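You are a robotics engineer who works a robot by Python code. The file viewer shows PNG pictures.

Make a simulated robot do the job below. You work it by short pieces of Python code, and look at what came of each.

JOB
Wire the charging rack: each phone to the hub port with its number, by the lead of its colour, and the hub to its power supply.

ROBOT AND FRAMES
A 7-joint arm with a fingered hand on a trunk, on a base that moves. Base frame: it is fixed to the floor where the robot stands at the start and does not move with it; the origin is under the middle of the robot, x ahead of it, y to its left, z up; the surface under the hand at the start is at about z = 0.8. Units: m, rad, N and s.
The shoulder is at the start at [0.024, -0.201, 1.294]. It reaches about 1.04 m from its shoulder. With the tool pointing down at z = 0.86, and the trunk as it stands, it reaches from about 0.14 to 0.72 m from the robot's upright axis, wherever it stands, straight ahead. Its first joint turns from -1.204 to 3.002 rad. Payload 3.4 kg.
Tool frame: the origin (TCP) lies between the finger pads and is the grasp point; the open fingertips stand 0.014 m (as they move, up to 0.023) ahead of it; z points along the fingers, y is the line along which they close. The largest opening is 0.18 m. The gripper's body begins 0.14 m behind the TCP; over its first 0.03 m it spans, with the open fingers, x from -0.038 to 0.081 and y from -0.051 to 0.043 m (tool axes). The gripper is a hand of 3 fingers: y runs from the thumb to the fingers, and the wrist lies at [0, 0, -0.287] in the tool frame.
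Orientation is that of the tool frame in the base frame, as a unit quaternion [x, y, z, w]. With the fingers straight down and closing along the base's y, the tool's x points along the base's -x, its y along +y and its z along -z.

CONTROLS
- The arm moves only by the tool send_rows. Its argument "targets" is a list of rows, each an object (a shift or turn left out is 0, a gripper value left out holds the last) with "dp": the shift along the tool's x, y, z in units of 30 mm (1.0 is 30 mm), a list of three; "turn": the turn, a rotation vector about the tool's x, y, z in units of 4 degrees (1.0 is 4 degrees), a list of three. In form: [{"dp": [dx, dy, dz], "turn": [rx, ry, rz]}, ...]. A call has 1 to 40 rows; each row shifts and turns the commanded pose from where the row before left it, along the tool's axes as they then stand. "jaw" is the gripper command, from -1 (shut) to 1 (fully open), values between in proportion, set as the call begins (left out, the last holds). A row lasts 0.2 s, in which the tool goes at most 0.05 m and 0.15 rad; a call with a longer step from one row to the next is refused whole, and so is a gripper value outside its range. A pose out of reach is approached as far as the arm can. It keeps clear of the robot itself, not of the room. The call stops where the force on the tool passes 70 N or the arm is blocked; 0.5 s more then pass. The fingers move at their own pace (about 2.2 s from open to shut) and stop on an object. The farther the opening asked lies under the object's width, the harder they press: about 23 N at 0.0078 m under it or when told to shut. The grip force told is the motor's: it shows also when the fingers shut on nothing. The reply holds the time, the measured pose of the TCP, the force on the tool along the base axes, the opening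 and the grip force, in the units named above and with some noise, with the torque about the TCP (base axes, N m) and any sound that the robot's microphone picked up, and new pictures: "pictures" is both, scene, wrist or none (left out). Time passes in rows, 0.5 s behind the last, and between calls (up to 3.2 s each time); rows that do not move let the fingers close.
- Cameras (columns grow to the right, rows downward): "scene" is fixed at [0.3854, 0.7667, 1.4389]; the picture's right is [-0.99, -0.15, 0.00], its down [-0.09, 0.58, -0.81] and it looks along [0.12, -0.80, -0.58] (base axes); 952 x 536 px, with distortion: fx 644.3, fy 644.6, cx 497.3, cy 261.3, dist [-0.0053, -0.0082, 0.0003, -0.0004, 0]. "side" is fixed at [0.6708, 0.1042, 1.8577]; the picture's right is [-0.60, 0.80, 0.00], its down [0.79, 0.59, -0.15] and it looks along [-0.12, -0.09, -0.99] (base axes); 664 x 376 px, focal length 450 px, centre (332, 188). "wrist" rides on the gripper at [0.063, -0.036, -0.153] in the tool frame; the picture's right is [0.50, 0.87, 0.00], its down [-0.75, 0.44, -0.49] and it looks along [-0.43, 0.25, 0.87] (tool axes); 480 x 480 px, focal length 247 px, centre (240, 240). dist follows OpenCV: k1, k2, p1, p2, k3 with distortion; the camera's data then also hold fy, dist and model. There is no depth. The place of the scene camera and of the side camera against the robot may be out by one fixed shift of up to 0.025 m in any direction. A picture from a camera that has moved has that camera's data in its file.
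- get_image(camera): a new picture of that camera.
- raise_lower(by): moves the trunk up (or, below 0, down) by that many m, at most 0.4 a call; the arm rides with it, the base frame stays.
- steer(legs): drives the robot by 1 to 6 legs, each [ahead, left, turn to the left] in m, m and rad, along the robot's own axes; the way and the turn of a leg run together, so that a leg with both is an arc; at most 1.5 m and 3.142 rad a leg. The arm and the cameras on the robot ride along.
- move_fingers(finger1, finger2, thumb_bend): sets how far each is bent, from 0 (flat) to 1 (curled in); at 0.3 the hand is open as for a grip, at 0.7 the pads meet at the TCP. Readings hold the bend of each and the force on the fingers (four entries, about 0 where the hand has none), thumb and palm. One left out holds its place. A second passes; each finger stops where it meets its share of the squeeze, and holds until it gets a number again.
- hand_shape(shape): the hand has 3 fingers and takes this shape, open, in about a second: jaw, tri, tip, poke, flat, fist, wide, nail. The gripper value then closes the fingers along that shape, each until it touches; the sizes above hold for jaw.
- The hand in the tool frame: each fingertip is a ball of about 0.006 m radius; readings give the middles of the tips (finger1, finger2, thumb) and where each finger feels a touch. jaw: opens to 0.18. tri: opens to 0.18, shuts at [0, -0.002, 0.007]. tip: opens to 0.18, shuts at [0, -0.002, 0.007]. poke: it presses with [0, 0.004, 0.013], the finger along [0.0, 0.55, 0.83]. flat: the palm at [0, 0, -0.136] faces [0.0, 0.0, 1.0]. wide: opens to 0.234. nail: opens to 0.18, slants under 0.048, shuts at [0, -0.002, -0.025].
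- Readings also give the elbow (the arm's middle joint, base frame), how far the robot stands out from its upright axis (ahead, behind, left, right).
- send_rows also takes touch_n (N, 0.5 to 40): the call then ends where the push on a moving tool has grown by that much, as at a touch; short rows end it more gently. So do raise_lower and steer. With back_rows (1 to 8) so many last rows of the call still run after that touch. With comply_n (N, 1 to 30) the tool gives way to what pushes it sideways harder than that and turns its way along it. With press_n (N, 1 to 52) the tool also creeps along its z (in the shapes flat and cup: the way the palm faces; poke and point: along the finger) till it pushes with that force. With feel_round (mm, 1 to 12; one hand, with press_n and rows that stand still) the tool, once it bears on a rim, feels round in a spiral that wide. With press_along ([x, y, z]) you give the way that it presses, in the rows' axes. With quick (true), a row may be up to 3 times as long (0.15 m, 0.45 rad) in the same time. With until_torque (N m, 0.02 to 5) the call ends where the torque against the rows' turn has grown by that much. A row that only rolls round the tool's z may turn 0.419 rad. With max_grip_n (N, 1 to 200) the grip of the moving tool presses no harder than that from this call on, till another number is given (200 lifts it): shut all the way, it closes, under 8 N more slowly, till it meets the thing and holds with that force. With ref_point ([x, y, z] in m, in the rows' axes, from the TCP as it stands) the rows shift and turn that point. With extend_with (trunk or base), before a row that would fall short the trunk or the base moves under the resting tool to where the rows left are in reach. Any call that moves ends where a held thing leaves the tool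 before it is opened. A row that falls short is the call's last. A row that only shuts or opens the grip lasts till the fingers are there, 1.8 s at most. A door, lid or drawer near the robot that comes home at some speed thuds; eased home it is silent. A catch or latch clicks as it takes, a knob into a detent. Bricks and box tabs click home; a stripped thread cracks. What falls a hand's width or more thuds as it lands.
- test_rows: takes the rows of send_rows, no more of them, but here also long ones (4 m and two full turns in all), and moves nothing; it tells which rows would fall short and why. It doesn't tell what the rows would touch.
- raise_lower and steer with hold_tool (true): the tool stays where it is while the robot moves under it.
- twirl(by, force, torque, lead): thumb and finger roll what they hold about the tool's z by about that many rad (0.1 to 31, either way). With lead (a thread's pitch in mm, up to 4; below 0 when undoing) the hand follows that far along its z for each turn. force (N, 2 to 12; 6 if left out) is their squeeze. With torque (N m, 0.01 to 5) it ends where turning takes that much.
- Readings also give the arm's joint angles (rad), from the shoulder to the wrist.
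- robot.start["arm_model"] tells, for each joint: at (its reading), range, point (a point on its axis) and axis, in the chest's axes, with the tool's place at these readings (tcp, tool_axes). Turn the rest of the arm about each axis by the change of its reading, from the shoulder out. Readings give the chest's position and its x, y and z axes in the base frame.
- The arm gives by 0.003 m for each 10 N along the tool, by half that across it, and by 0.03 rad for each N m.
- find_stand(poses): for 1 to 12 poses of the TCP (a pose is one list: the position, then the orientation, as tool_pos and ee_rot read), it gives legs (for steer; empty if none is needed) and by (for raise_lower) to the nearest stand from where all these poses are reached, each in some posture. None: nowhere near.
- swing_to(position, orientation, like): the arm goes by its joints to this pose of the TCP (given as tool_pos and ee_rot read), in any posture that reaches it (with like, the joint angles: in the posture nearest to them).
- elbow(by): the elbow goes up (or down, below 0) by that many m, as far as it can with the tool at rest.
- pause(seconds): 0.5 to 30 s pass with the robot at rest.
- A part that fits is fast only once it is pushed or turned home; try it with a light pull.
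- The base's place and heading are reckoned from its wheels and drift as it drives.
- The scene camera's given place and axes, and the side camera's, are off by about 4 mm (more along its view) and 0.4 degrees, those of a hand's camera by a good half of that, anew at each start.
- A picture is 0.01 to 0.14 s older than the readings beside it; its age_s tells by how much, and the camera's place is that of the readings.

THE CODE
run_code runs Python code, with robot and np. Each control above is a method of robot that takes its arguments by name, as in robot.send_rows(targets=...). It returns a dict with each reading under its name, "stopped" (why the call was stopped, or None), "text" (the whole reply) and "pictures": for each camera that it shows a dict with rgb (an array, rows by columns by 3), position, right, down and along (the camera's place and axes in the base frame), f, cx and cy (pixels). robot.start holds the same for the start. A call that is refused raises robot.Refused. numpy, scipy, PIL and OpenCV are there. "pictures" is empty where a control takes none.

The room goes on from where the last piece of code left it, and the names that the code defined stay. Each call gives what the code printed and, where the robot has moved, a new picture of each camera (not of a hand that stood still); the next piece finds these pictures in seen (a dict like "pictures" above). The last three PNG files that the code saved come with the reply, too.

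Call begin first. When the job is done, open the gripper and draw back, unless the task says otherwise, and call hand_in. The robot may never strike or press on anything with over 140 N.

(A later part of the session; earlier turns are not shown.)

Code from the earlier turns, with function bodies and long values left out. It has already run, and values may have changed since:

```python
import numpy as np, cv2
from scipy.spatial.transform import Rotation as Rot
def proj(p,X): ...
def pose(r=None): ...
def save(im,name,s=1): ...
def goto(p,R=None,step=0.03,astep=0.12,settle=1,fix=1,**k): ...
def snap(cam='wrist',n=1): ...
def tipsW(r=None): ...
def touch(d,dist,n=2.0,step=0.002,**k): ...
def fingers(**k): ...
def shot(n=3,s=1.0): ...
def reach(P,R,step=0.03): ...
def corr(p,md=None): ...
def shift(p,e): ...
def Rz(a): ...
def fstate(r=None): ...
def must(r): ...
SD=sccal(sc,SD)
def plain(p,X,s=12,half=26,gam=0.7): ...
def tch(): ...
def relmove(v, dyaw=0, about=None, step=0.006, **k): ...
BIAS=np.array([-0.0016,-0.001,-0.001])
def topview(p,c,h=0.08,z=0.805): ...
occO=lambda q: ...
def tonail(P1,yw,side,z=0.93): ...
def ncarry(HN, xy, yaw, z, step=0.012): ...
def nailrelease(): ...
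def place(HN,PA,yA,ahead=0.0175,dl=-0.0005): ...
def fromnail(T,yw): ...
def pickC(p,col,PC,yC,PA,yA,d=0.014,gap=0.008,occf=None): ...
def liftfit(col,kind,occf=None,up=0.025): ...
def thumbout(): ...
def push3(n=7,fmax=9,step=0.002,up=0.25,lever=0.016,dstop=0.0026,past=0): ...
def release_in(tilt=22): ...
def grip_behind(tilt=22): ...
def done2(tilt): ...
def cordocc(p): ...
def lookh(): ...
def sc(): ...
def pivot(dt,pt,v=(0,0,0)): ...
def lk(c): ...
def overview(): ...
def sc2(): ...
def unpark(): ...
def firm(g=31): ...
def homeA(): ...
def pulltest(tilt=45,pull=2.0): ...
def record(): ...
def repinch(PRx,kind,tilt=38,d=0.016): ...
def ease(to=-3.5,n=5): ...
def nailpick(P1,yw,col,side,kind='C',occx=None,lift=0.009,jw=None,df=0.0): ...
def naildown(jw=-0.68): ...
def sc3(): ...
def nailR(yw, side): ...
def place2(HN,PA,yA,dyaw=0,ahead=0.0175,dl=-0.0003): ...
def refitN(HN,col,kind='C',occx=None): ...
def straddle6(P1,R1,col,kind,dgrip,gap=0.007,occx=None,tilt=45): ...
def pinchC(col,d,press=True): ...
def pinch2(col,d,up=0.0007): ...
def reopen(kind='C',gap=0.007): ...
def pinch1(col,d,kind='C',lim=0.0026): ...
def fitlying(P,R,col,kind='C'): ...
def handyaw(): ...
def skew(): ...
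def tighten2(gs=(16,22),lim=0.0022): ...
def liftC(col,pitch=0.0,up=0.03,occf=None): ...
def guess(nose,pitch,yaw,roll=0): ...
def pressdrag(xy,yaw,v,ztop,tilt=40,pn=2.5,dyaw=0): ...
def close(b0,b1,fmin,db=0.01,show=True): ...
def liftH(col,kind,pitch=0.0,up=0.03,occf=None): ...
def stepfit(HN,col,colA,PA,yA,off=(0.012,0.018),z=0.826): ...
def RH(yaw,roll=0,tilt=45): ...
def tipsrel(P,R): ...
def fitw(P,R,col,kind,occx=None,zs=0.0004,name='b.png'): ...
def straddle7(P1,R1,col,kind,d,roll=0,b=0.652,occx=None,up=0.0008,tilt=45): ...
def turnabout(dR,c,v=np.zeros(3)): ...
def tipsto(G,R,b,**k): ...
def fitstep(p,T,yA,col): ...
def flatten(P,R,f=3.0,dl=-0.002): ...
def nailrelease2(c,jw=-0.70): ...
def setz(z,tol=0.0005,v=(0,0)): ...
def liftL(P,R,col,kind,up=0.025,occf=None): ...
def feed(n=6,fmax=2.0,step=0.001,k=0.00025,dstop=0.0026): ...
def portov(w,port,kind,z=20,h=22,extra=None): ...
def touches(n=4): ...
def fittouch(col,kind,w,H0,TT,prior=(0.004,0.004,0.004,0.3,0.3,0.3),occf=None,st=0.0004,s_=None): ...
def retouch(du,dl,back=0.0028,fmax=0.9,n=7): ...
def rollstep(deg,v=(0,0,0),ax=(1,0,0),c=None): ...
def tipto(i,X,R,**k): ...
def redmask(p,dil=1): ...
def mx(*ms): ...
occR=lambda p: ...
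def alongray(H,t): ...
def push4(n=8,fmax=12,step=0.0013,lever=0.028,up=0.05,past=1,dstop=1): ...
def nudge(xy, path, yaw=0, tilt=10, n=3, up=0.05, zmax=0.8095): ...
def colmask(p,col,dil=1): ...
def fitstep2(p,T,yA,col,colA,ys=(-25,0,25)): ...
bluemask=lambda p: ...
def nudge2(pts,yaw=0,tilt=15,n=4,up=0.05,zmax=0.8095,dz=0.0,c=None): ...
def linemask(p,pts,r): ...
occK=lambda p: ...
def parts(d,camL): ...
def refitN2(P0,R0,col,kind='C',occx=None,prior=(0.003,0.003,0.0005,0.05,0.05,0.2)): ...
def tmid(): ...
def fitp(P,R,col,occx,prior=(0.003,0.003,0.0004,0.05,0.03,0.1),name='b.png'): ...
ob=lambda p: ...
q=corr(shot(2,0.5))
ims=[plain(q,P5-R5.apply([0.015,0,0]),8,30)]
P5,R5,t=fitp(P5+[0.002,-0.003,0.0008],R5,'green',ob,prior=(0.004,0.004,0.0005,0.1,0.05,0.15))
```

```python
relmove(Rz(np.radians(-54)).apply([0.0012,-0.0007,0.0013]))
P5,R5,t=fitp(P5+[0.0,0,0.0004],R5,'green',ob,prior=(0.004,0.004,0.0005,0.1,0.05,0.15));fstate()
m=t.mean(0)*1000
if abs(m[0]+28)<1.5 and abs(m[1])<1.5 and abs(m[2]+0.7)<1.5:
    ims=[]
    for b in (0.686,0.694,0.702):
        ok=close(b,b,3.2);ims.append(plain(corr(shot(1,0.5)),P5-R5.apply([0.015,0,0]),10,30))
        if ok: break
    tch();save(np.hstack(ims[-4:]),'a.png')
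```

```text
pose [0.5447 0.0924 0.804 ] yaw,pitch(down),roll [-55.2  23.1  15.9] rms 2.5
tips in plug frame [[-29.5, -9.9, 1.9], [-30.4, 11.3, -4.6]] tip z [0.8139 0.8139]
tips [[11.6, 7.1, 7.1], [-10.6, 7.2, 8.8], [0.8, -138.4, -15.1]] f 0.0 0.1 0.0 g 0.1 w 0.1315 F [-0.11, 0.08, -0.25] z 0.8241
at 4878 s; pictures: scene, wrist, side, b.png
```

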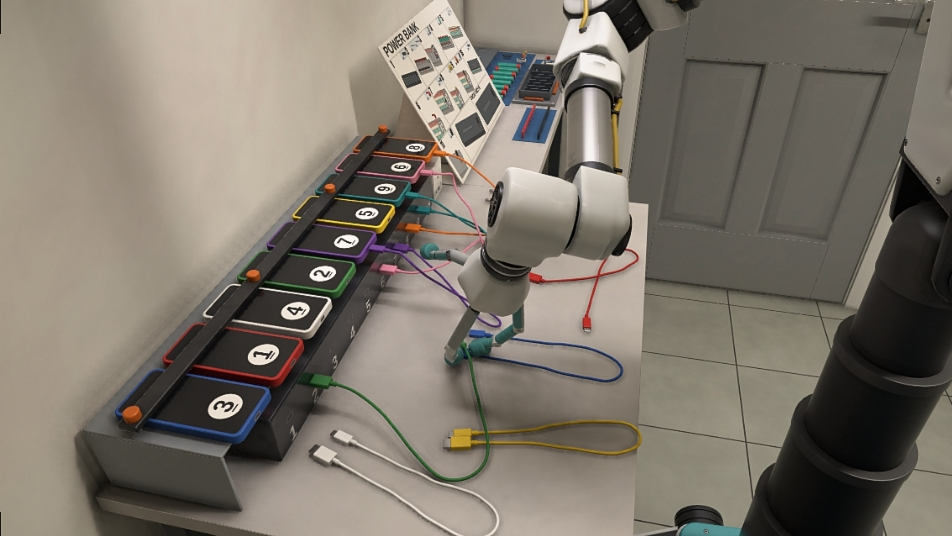

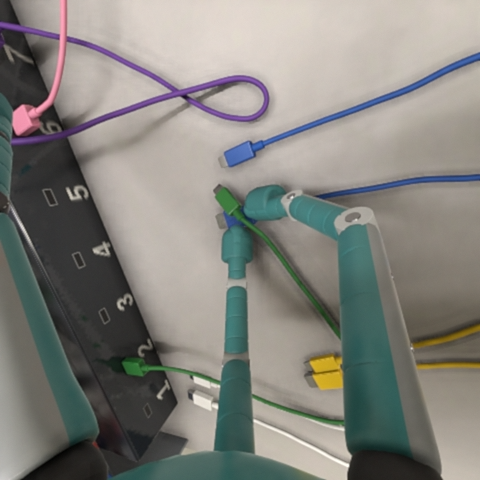

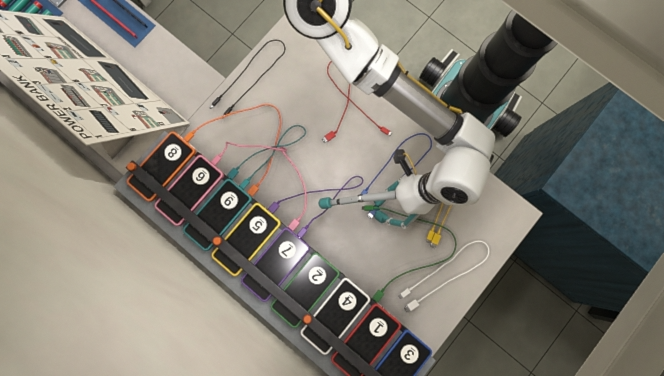

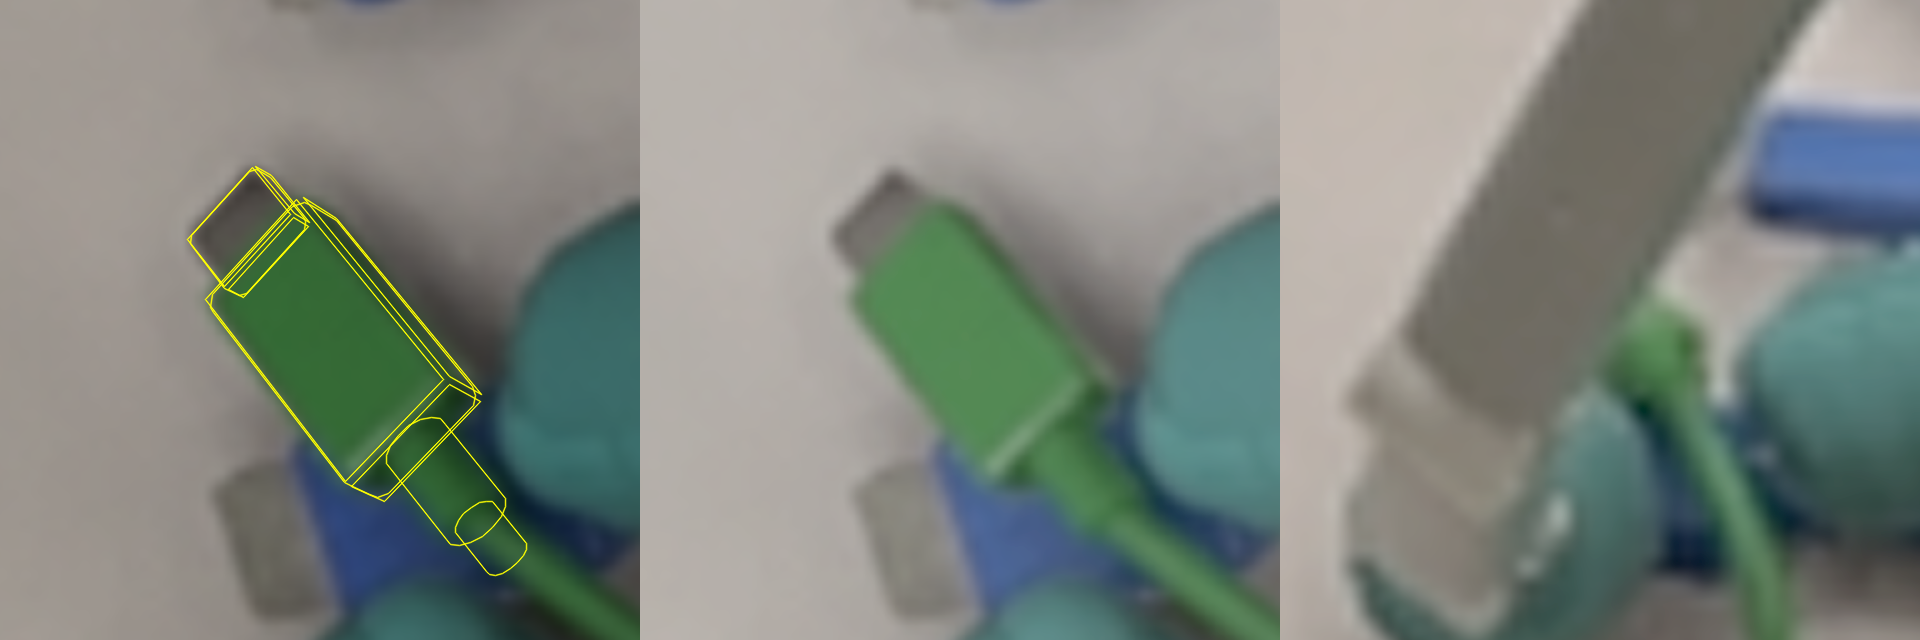

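```python
relmove([0,0,0.0022]);relmove(Rz(np.radians(-54)).apply([0.0028,-0.0006,-0.0003]))
P5,R5,t=fitp(P5+[0.0,0,0.0004],R5,'green',ob,prior=(0.004,0.004,0.0005,0.1,0.05,0.15));fstate()
m=t.mean(0)*1000;print(m)
```

```text
pose [0.5454 0.0937 0.8051] yaw,pitch(down),roll [-54.3  23.6  15.8] rms 3.9
tips in plug frame [[-27.7, -11.4, 4.2], [-28.3, 10.0, -2.1]] tip z [0.8162 0.8162]
tips [[11.6, 7.1, 7.1], [-10.6, 7.2, 8.8], [0.8, -138.4, -15.1]] f 0.0 0.0 0.0 g 0.1 w 0.1315 F [-0.02, -0.11, -0.08] z 0.8264
[-28.0176  -0.6921   1.0769]
at 4880 s; pictures: scene, wrist, side, b.png
```

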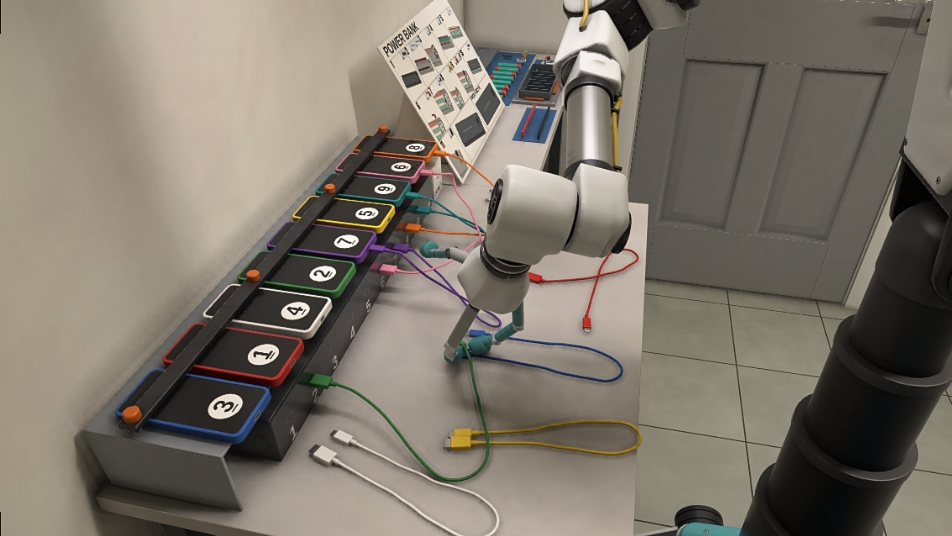

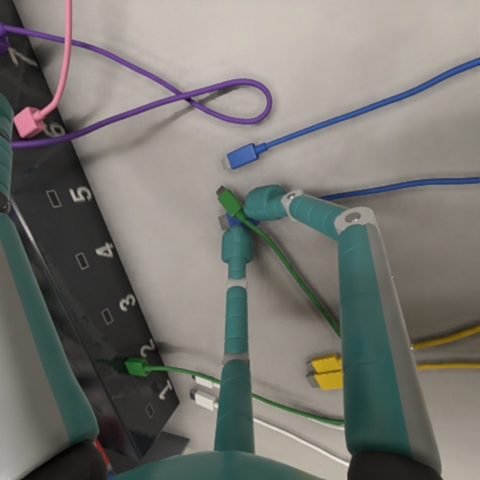

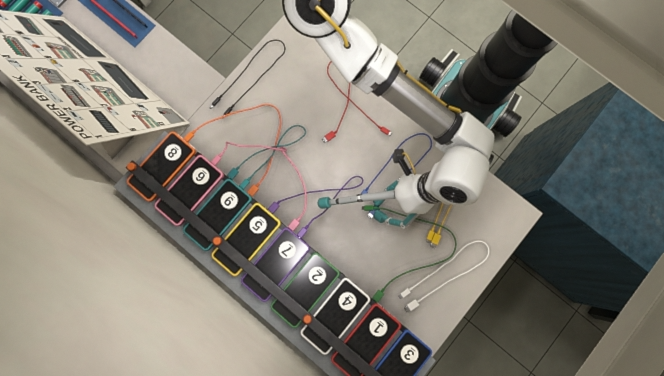

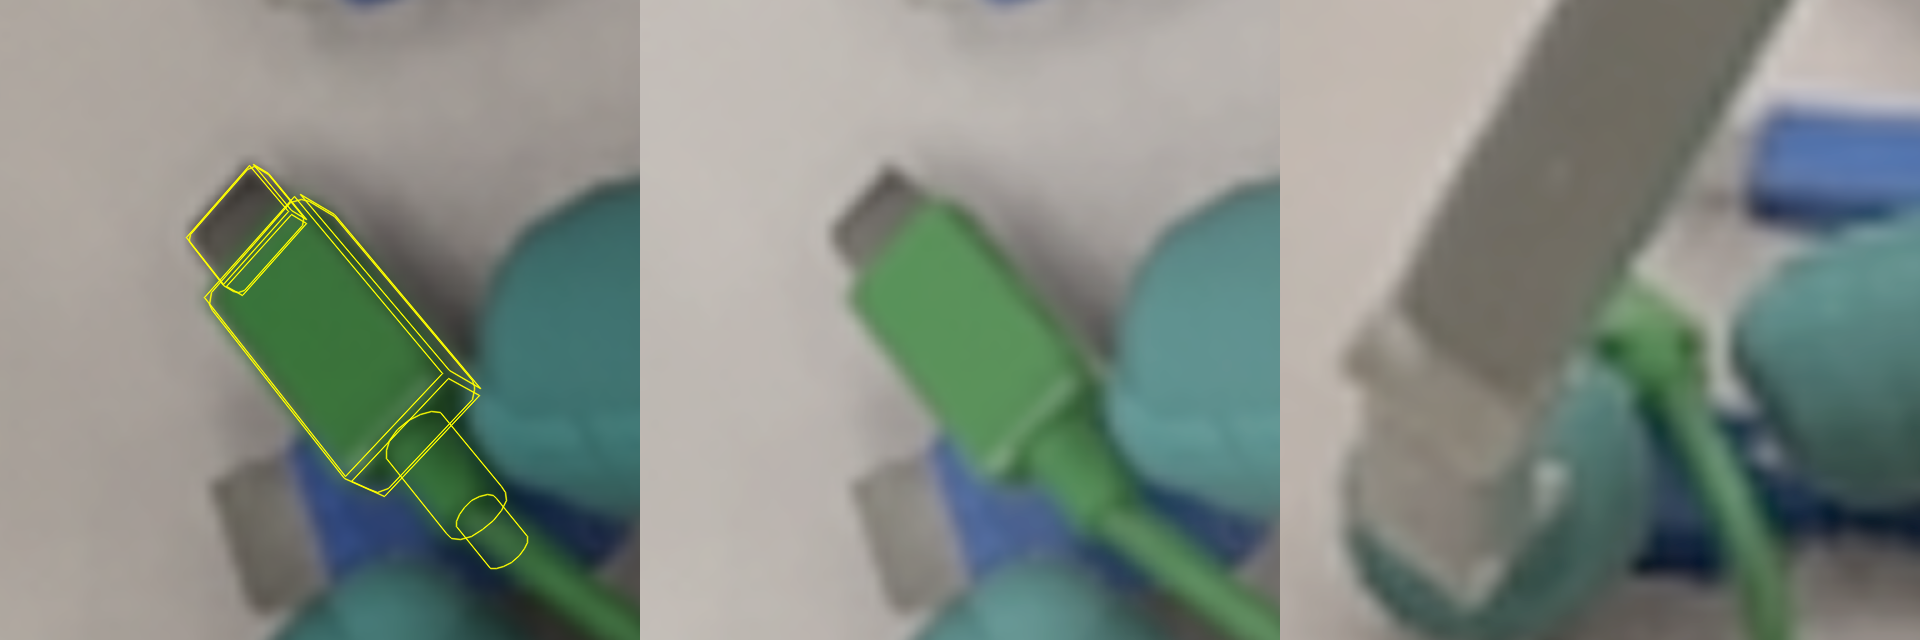

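```python
relmove([0,0,-0.0009])
ims=[]
for b in (0.686,0.694,0.702):
    ok=close(b,b,3.2);ims.append(plain(corr(shot(1,0.5)),P5-R5.apply([0.015,0,0]),10,30))
    if ok: break
tch();save(np.hstack(ims[-4:]),'a.png')
```

```text
0.686 [[10.4, 5.3, 7.8], [-9.0, 5.6, 7.6]] [0.0, 0.0] [0.68, 0.68] [0.8152 0.8166]
0.694 [[7.9, 3.7, 7.1], [-6.2, 3.6, 8.5]] [0.0, 0.1] [0.69, 0.69] [0.8168 0.8165]
0.702 [[6.5, 2.8, 7.8], [-5.5, 3.7, 8.0]] [0.1, 0.0] [0.7, 0.7] [0.8167 0.817 ]
   touch [[nan, nan, nan], [nan, nan, nan]] below centre [nan nan] tip z [0.8166 0.8169]
at 4886 s; pictures: scene, wrist, side, a.png
```

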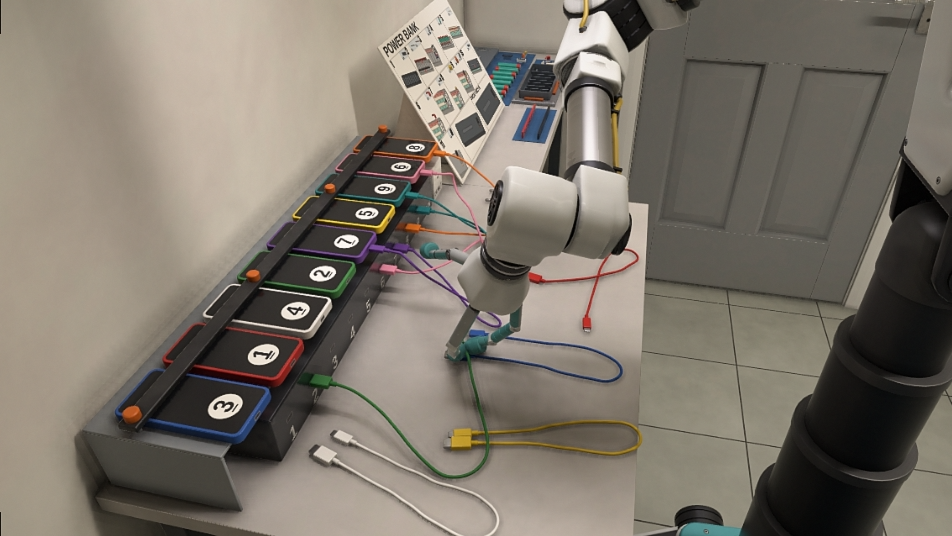

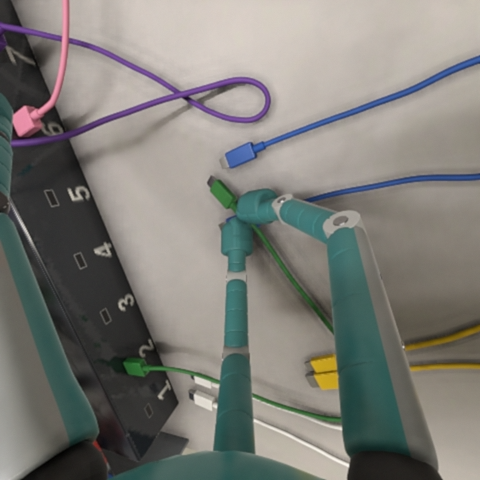

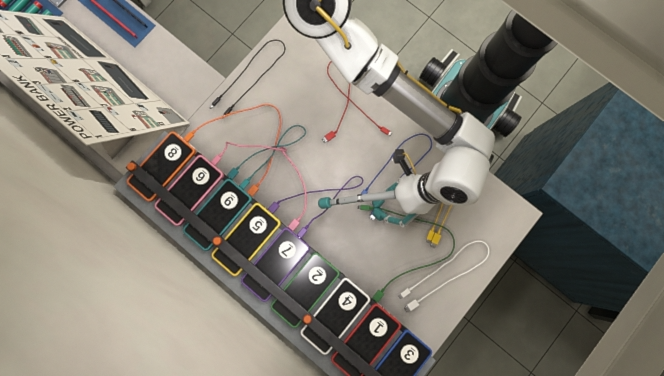

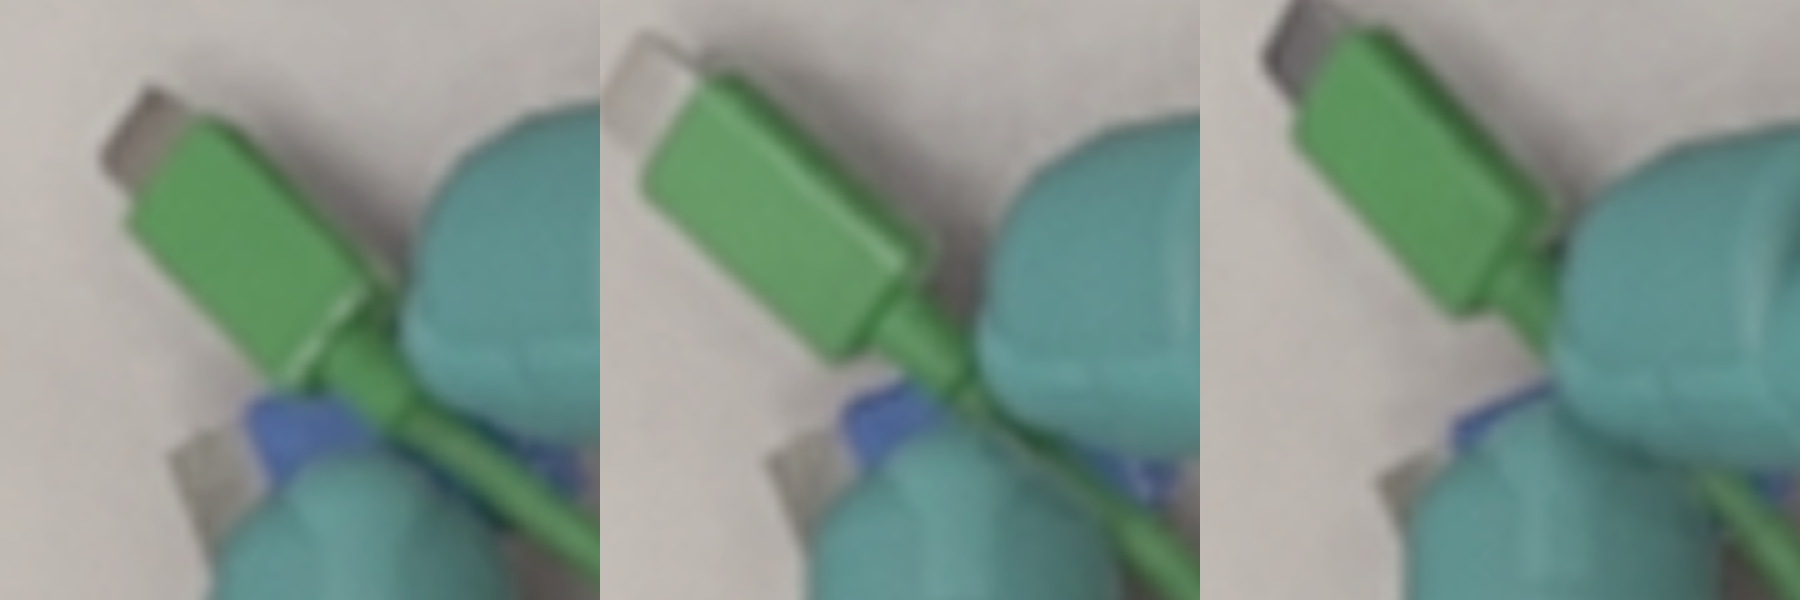

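```python
for i in range(2): fingers(finger1=0.66,finger2=0.66)
relmove([0,0,0.015],step=0.004)
P6,R6,t=fitp(P5+[0.005,-0.007,-0.001],Rot.from_euler('ZYX',[-52,12,12],degrees=True),'green',ob,prior=(0.005,0.005,0.0007,0.2,0.2,0.2))
q=corr(shot(2,0.5));save(topview(q,(0.535,0.11),0.08,0.805),'a.png')
```

```text
pose [0.5494 0.0846 0.8033] yaw,pitch(down),roll [-57.7   9.7   1.8] rms 2.6
tips in plug frame [[-40.8, -13.0, 20.1], [-43.5, 13.8, 20.4]] tip z [0.8287 0.8303]
at 4890 s; pictures: scene, wrist, side, b.png, a.png
```

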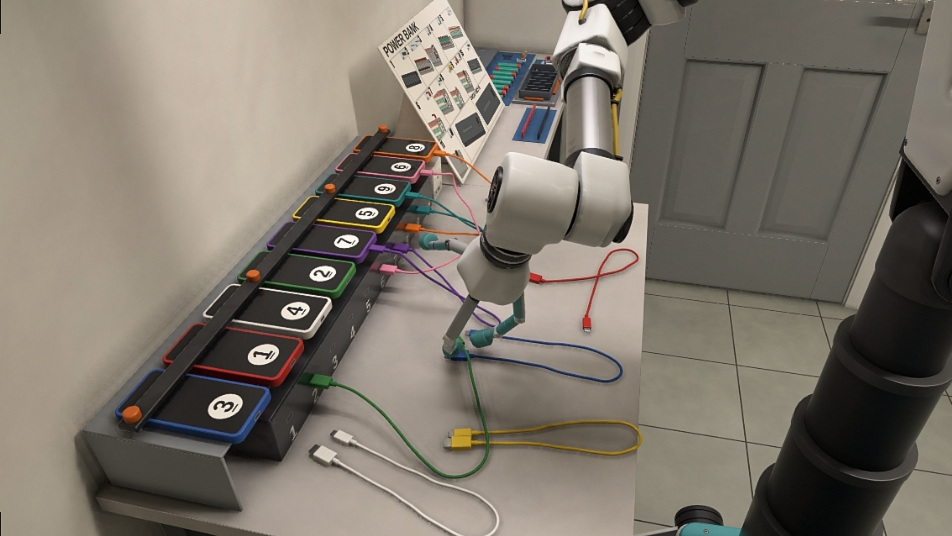

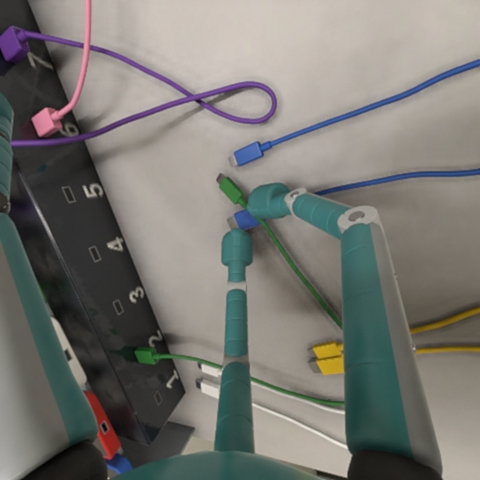

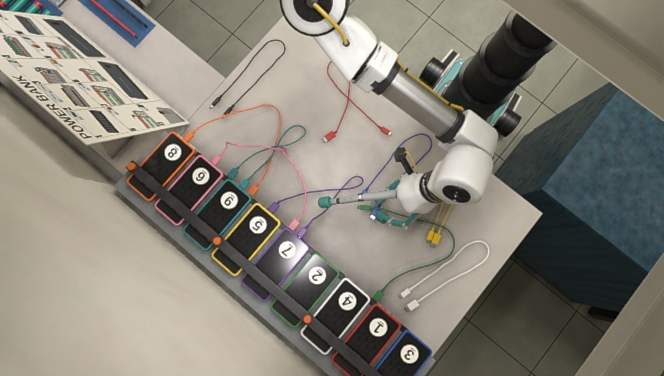

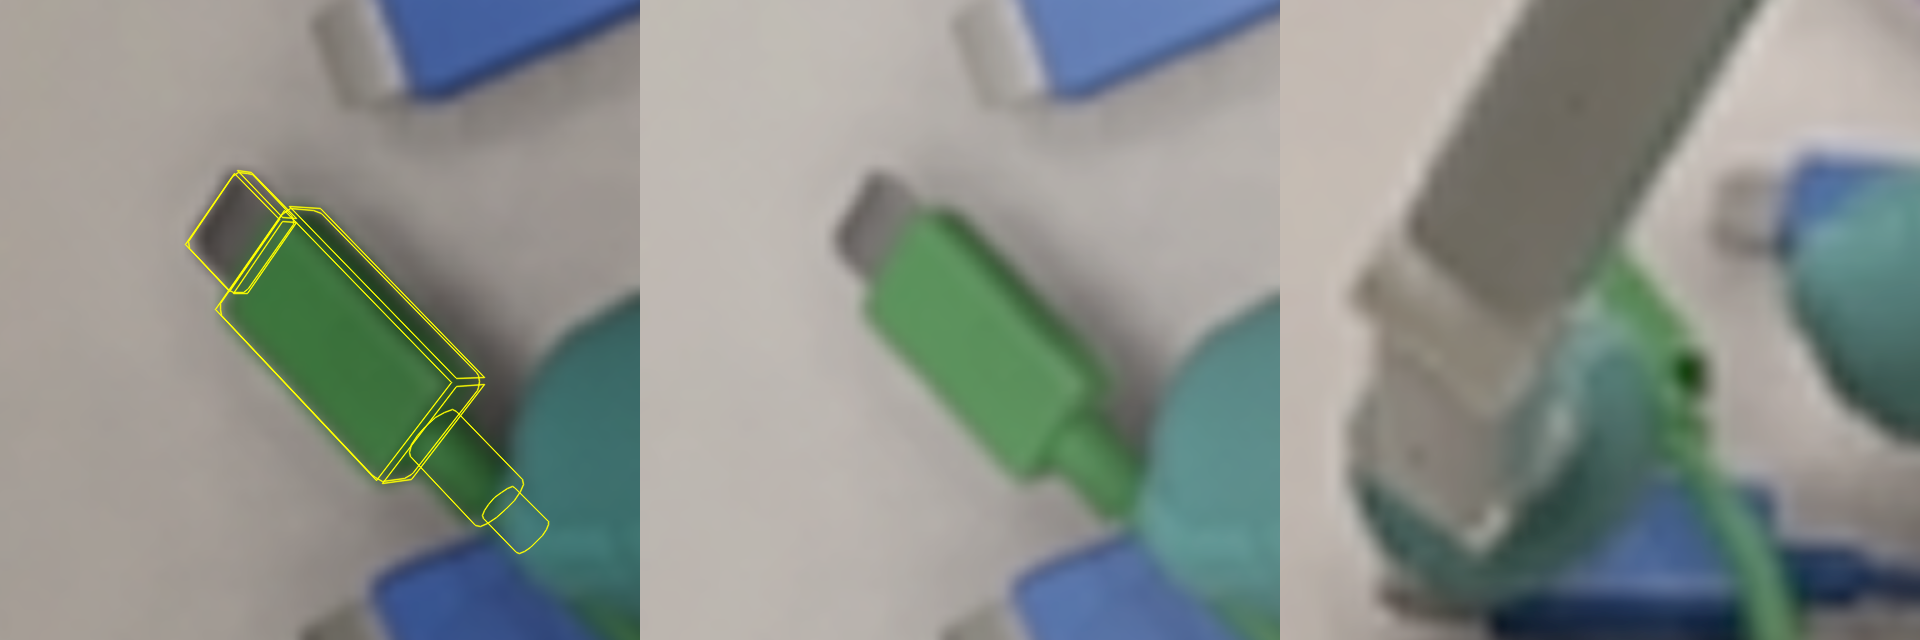

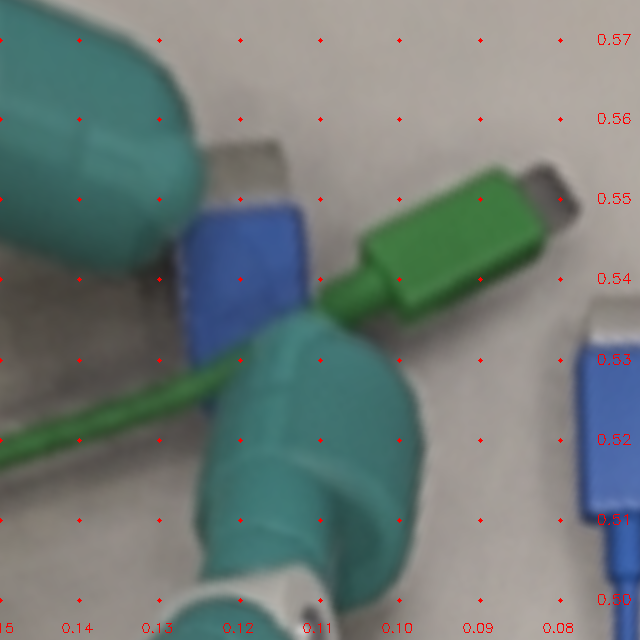

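```python
def cordline(p,col,c,yawdeg,z,ss=np.arange(-0.012,0.0121,0.004),w=0.012):
    # lateral offsets of the cord's middle at stations along the heading, assuming height z
    m=colmask(p,col,0).astype(np.float32);Rr=Rz(np.radians(yawdeg));out=[]
    for s in ss:
        ls=np.linspace(-w,w,97);X=np.array([np.r_[c[:2],z]+Rr.apply([s,l,0]) for l in ls]);uv=np.array([proj(p,x) for x in X],np.float32)
        v=cv2.remap(m,uv[None,:,0],uv[None,:,1],cv2.INTER_LINEAR)[0]
        out.append((s,(v*ls).sum()/v.sum() if v.sum()>1 else np.nan,v.sum()*(ls[1]-ls[0])/max(m.max(),1e-6)))
    return np.array(out)
yw=-68;tilt=30;Rg=RH(yw,0,tilt);G=np.array([0.5215,0.141,0.808])
print(reach(G-Rg.apply(tmid()),Rg))
relmove([0,0,0.01]);must(goto(G+[0,0,0.018]-Rg.apply(tmid()),Rg,fix=1,step=0.006))
q=corr(shot(3,0.5));s_=shift(snap('scene',4),SD)
for z in (0.803,0.808): print(z,(cordline(q,'green',G,yw,z)*1000).round(1).T.tolist(),(cordline(s_,'green',G,yw,z)*1000).round(1).T.tolist())
save(np.hstack([topview(q,(0.525,0.13),0.08,0.808),plain(s_,G,16,20)]),'a.png')
```

```text
(True, 'every row is in reach')
0.803 [[-12.0, -8.0, -4.0, 0.0, 4.0, 8.0, 12.0], [0.5, 0.0, -0.4, -0.2, nan, -0.1, -1.3], [3.7, 3.5, 3.7, 1.8, 0.0, 1.1, 3.8]] [[-12.0, -8.0, -4.0, 0.0, 4.0, 8.0, 12.0], [-2.8, -2.9, -3.0, -3.1, -3.9, -4.0, -4.1], [4.1, 2.7, 4.1, 2.7, 2.7, 4.0, 2.8]]
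0.808 [[-12.0, -8.0, -4.0, 0.0, 4.0, 8.0, 12.0], [-1.4, -1.7, -2.0, -1.6, nan, -2.1, -3.0], [3.7, 3.1, 2.9, 1.0, 0.0, 2.2, 3.9]] [[-12.0, -8.0, -4.0, 0.0, 4.0, 8.0, 12.0], [-2.2, -2.0, -2.4, -3.2, -3.3, -3.0, -4.1], [2.7, 3.4, 2.7, 2.7, 4.1, 3.4, 5.4]]
at 4894 s; pictures: scene, wrist, side, a.png
```

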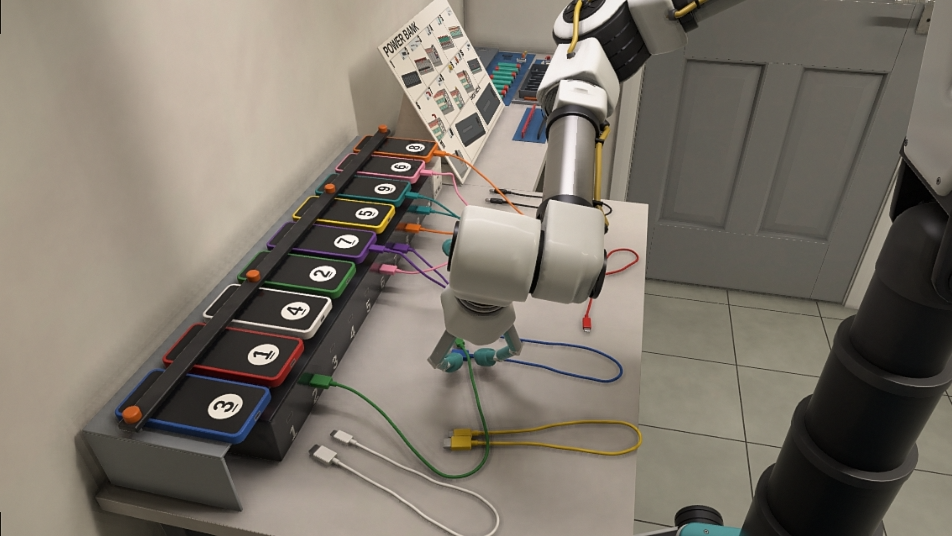

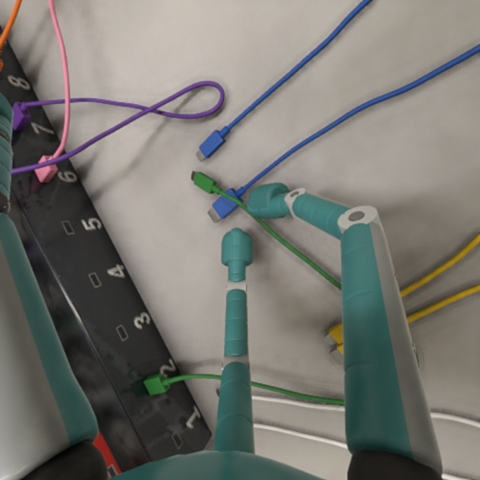

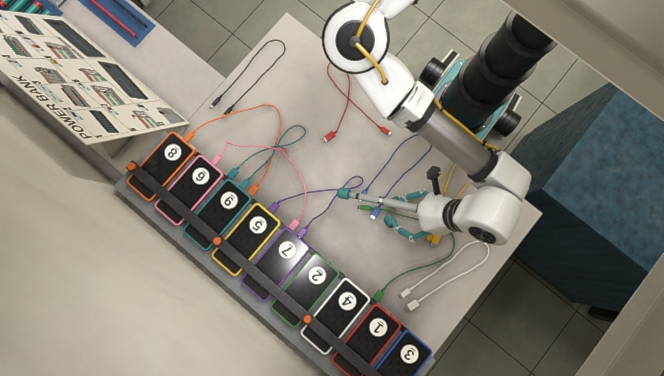

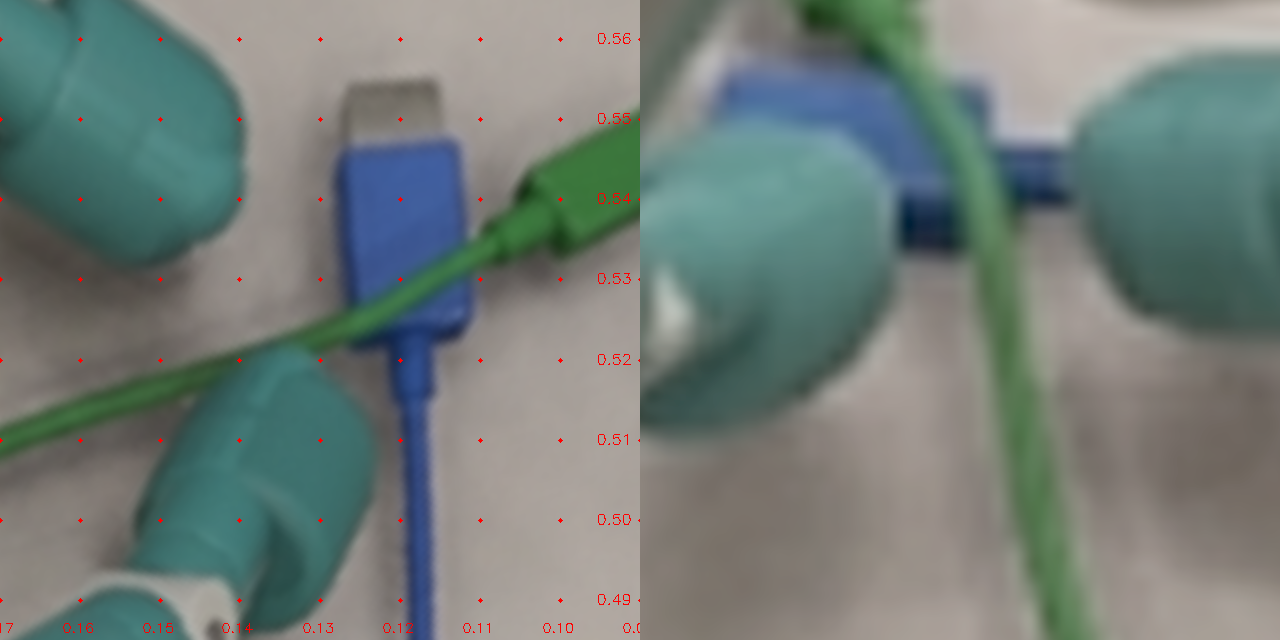

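```python
def ymid(b): return np.interp(b,[0.65,0.666,0.69,0.70],[0.0103,0.0081,0.0046,0.0034])
def closefix(bs,fmin,bprev,c=None,bc=0.692):
    ims=[]
    for b in bs:
        dy=ymid(min(bprev,bc))-ymid(min(b,bc));R=pose()[1]
        if dy>0.0003: relmove(R.apply([0,dy,0]))
        ok=close(b,b,fmin);bprev=b
        if c is not None: ims.append(plain(corr(shot(1,0.5)),c,8,30))
        if ok: break
    if ims: save(np.hstack(ims[-4:]),'a.png')
    return ok
G=np.array([0.5205,0.139,0.8085])
must(goto(G+[0,0,0.012]-Rg.apply(tmid()),Rg,fix=1,step=0.006))
r=touch([0,0,-1],0.016,n=1.0,step=0.0015);print(r['stopped'],tipsW()[:2].round(4));fstate()
relmove([0,0,0.0018]);print(tipsW()[:2].round(4))
q=corr(shot(2,0.5));print((cordline(q,'green',tipsW()[:2].mean(0)+Rg.apply(BIAS*0.6),yw,0.809)*1000).round(1).T.tolist())
save(np.hstack([plain(q,G,10,32),plain(shift(snap('scene',4),SD),G,16,20)]),'b.png')
```

```text
stopped in row 10: the force on the tool changed by as much as was asked; the commanded pose now lies on the row's line, as far along as the tool got [[0.5083 0.1354 0.81  ]
 [0.5326 0.1455 0.8091]]
tips [[12.8, 7.5, 6.2], [-13.5, 8.1, 6.9], [0.8, -138.4, -15.1]] f 0.4 0.2 0.0 g 0.1 w 0.1328 F [-0.4, -1.1, -0.3] z 0.8191
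[[0.5074 0.1326 0.81  ]
 [0.5331 0.1429 0.8097]]
[[-12.0, -8.0, -4.0, 0.0, 4.0, 8.0, 12.0], [-1.4, -1.6, -2.1, -2.2, -2.7, -2.9, -3.0], [3.2, 3.7, 3.8, 3.2, 3.3, 3.8, 3.4]]
at 4899 s; pictures: scene, wrist, side, b.png
```

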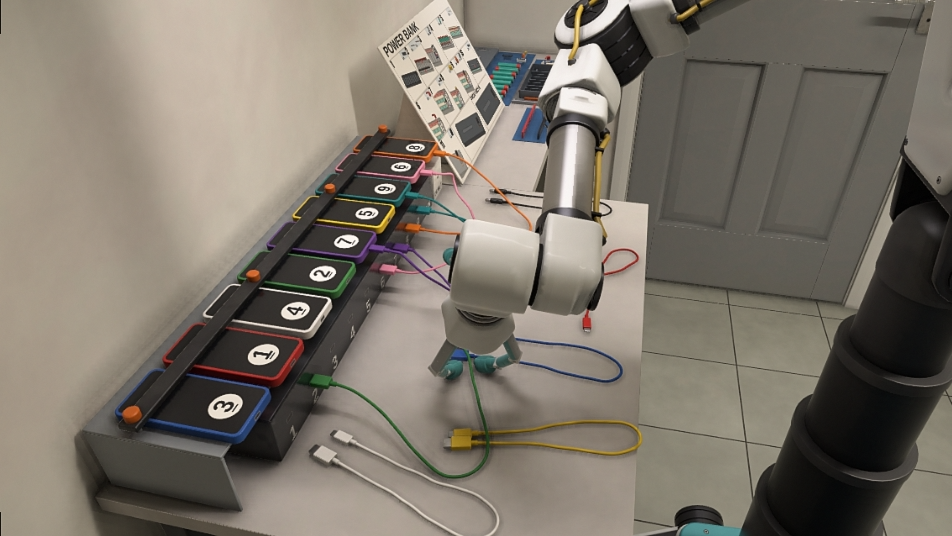

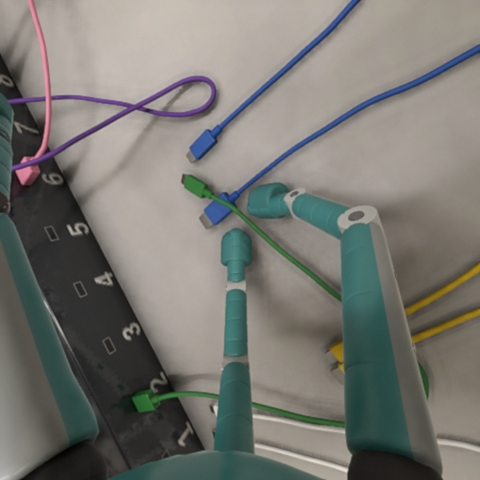

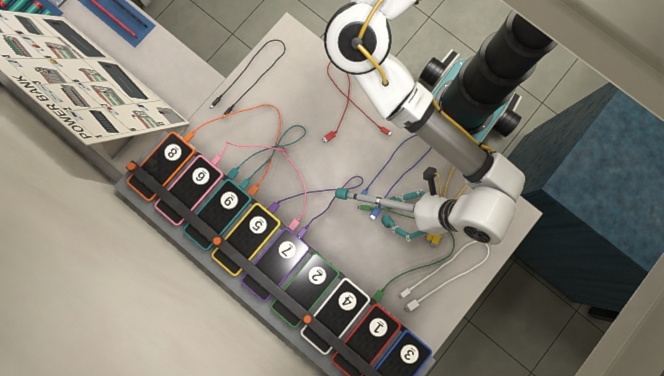

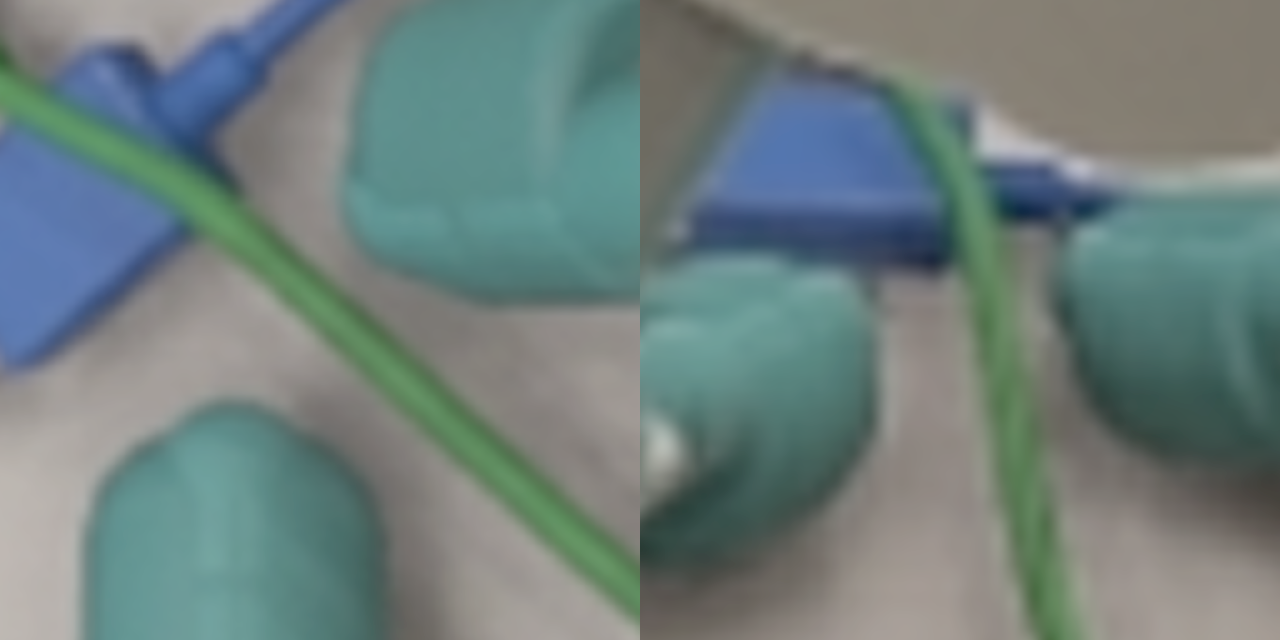

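```python
relmove(Rz(np.radians(yw)).apply([0,-0.0016,0]))
ok=closefix((0.672,0.682,0.690,0.698,0.704,0.709),2.8,0.66,c=G);tch();fstate()
```

```text
0.672 [[12.1, 7.6, 7.2], [-11.4, 7.0, 7.3]] [0.1, 0.1] [0.67, 0.67] [0.8078 0.808 ]
0.682 [[10.2, 5.3, 7.1], [-9.7, 4.8, 7.6]] [0.0, 0.0] [0.68, 0.68] [0.8087 0.8085]
0.69 [[7.5, 5.0, 7.1], [-7.7, 5.0, 7.1]] [0.0, 0.0] [0.69, 0.69] [0.8083 0.8083]
0.698 [[7.5, 5.0, 7.1], [-7.7, 5.0, 7.1]] [0.0, 0.0] [0.69, 0.69] [0.8083 0.8083]
0.704 [[7.4, 3.8, 7.4], [-7.6, 3.6, 7.9]] [0.1, 0.0] [0.69, 0.69] [0.8086 0.8083]
0.709 [[7.4, 3.8, 7.4], [-7.6, 3.6, 7.9]] [0.1, 0.1] [0.69, 0.69] [0.8086 0.8083]
   touch [[nan, nan, nan], [nan, nan, nan]] below centre [nan nan] tip z [0.8086 0.8083]
tips [[7.4, 3.8, 7.4], [-7.6, 3.6, 7.9], [0.8, -138.4, -15.1]] f 0.0 0.0 0.1 g 0.1 w 0.1287 F [-0.26, 0.32, 0.1] z 0.8169
at 4911 s; pictures: scene, wrist, side, a.png
```

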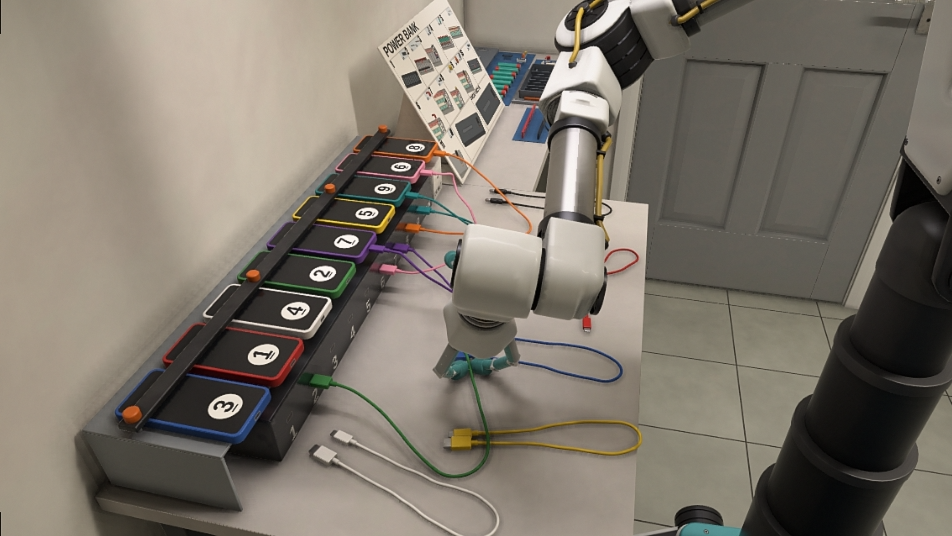

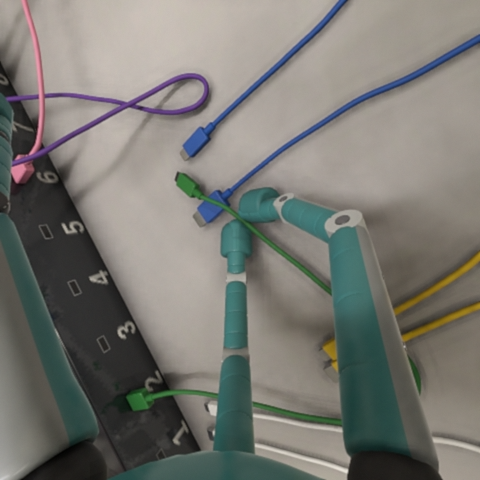

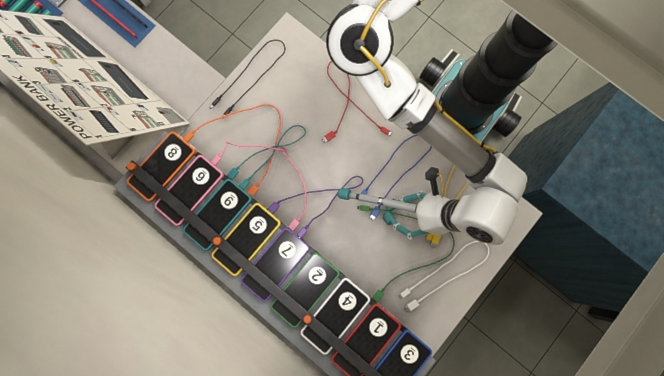

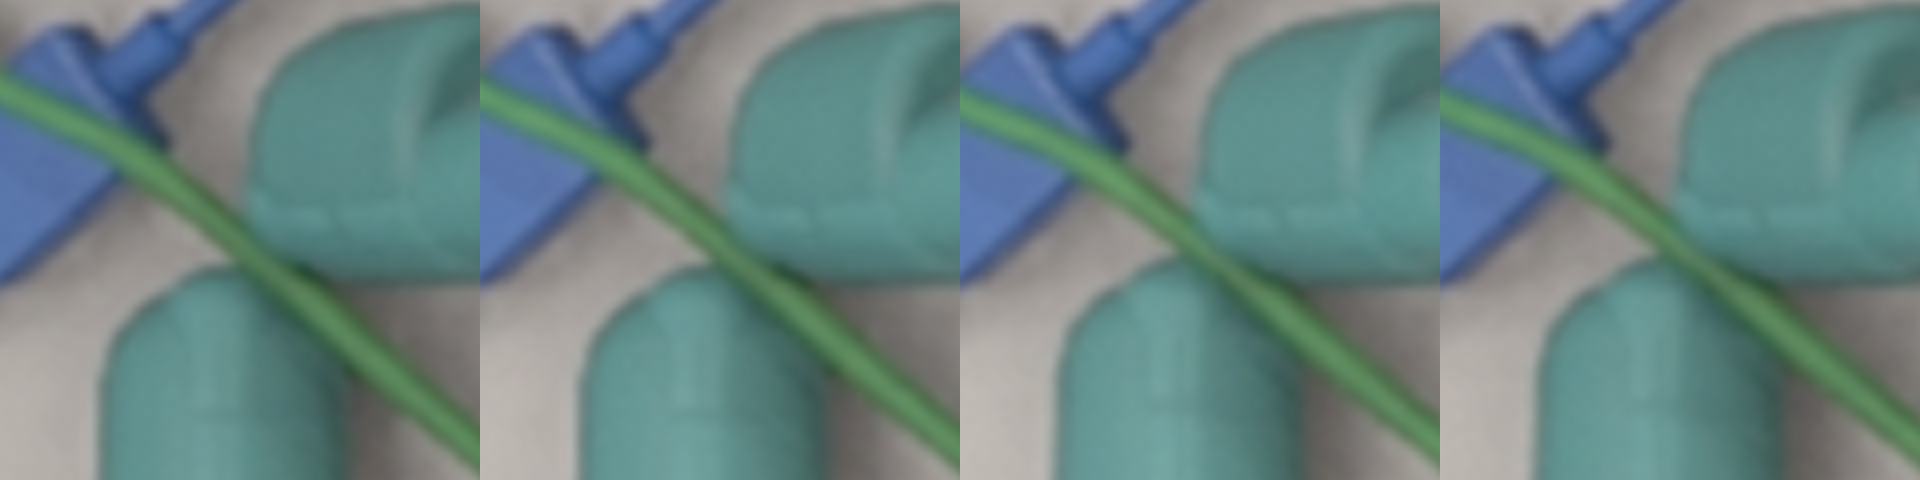

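```python
relmove([0,0,0.012],step=0.003);fstate();q=corr(shot(2,0.5));s_=shift(snap('scene',4),SD)
save(np.hstack([plain(q,G+[0.01,-0.02,0.005],8,40),plain(s_,G+[0,0,0.01],16,20)]),'b.png')
```

```text
tips [[7.4, 3.8, 7.4], [-7.6, 3.6, 7.9], [0.8, -138.4, -15.1]] f 0.0 0.0 0.1 g 0.1 w 0.1287 F [-0.6, 0.6, 0.2] z 0.8302
at 4913 s; pictures: scene, wrist, side, b.png
```

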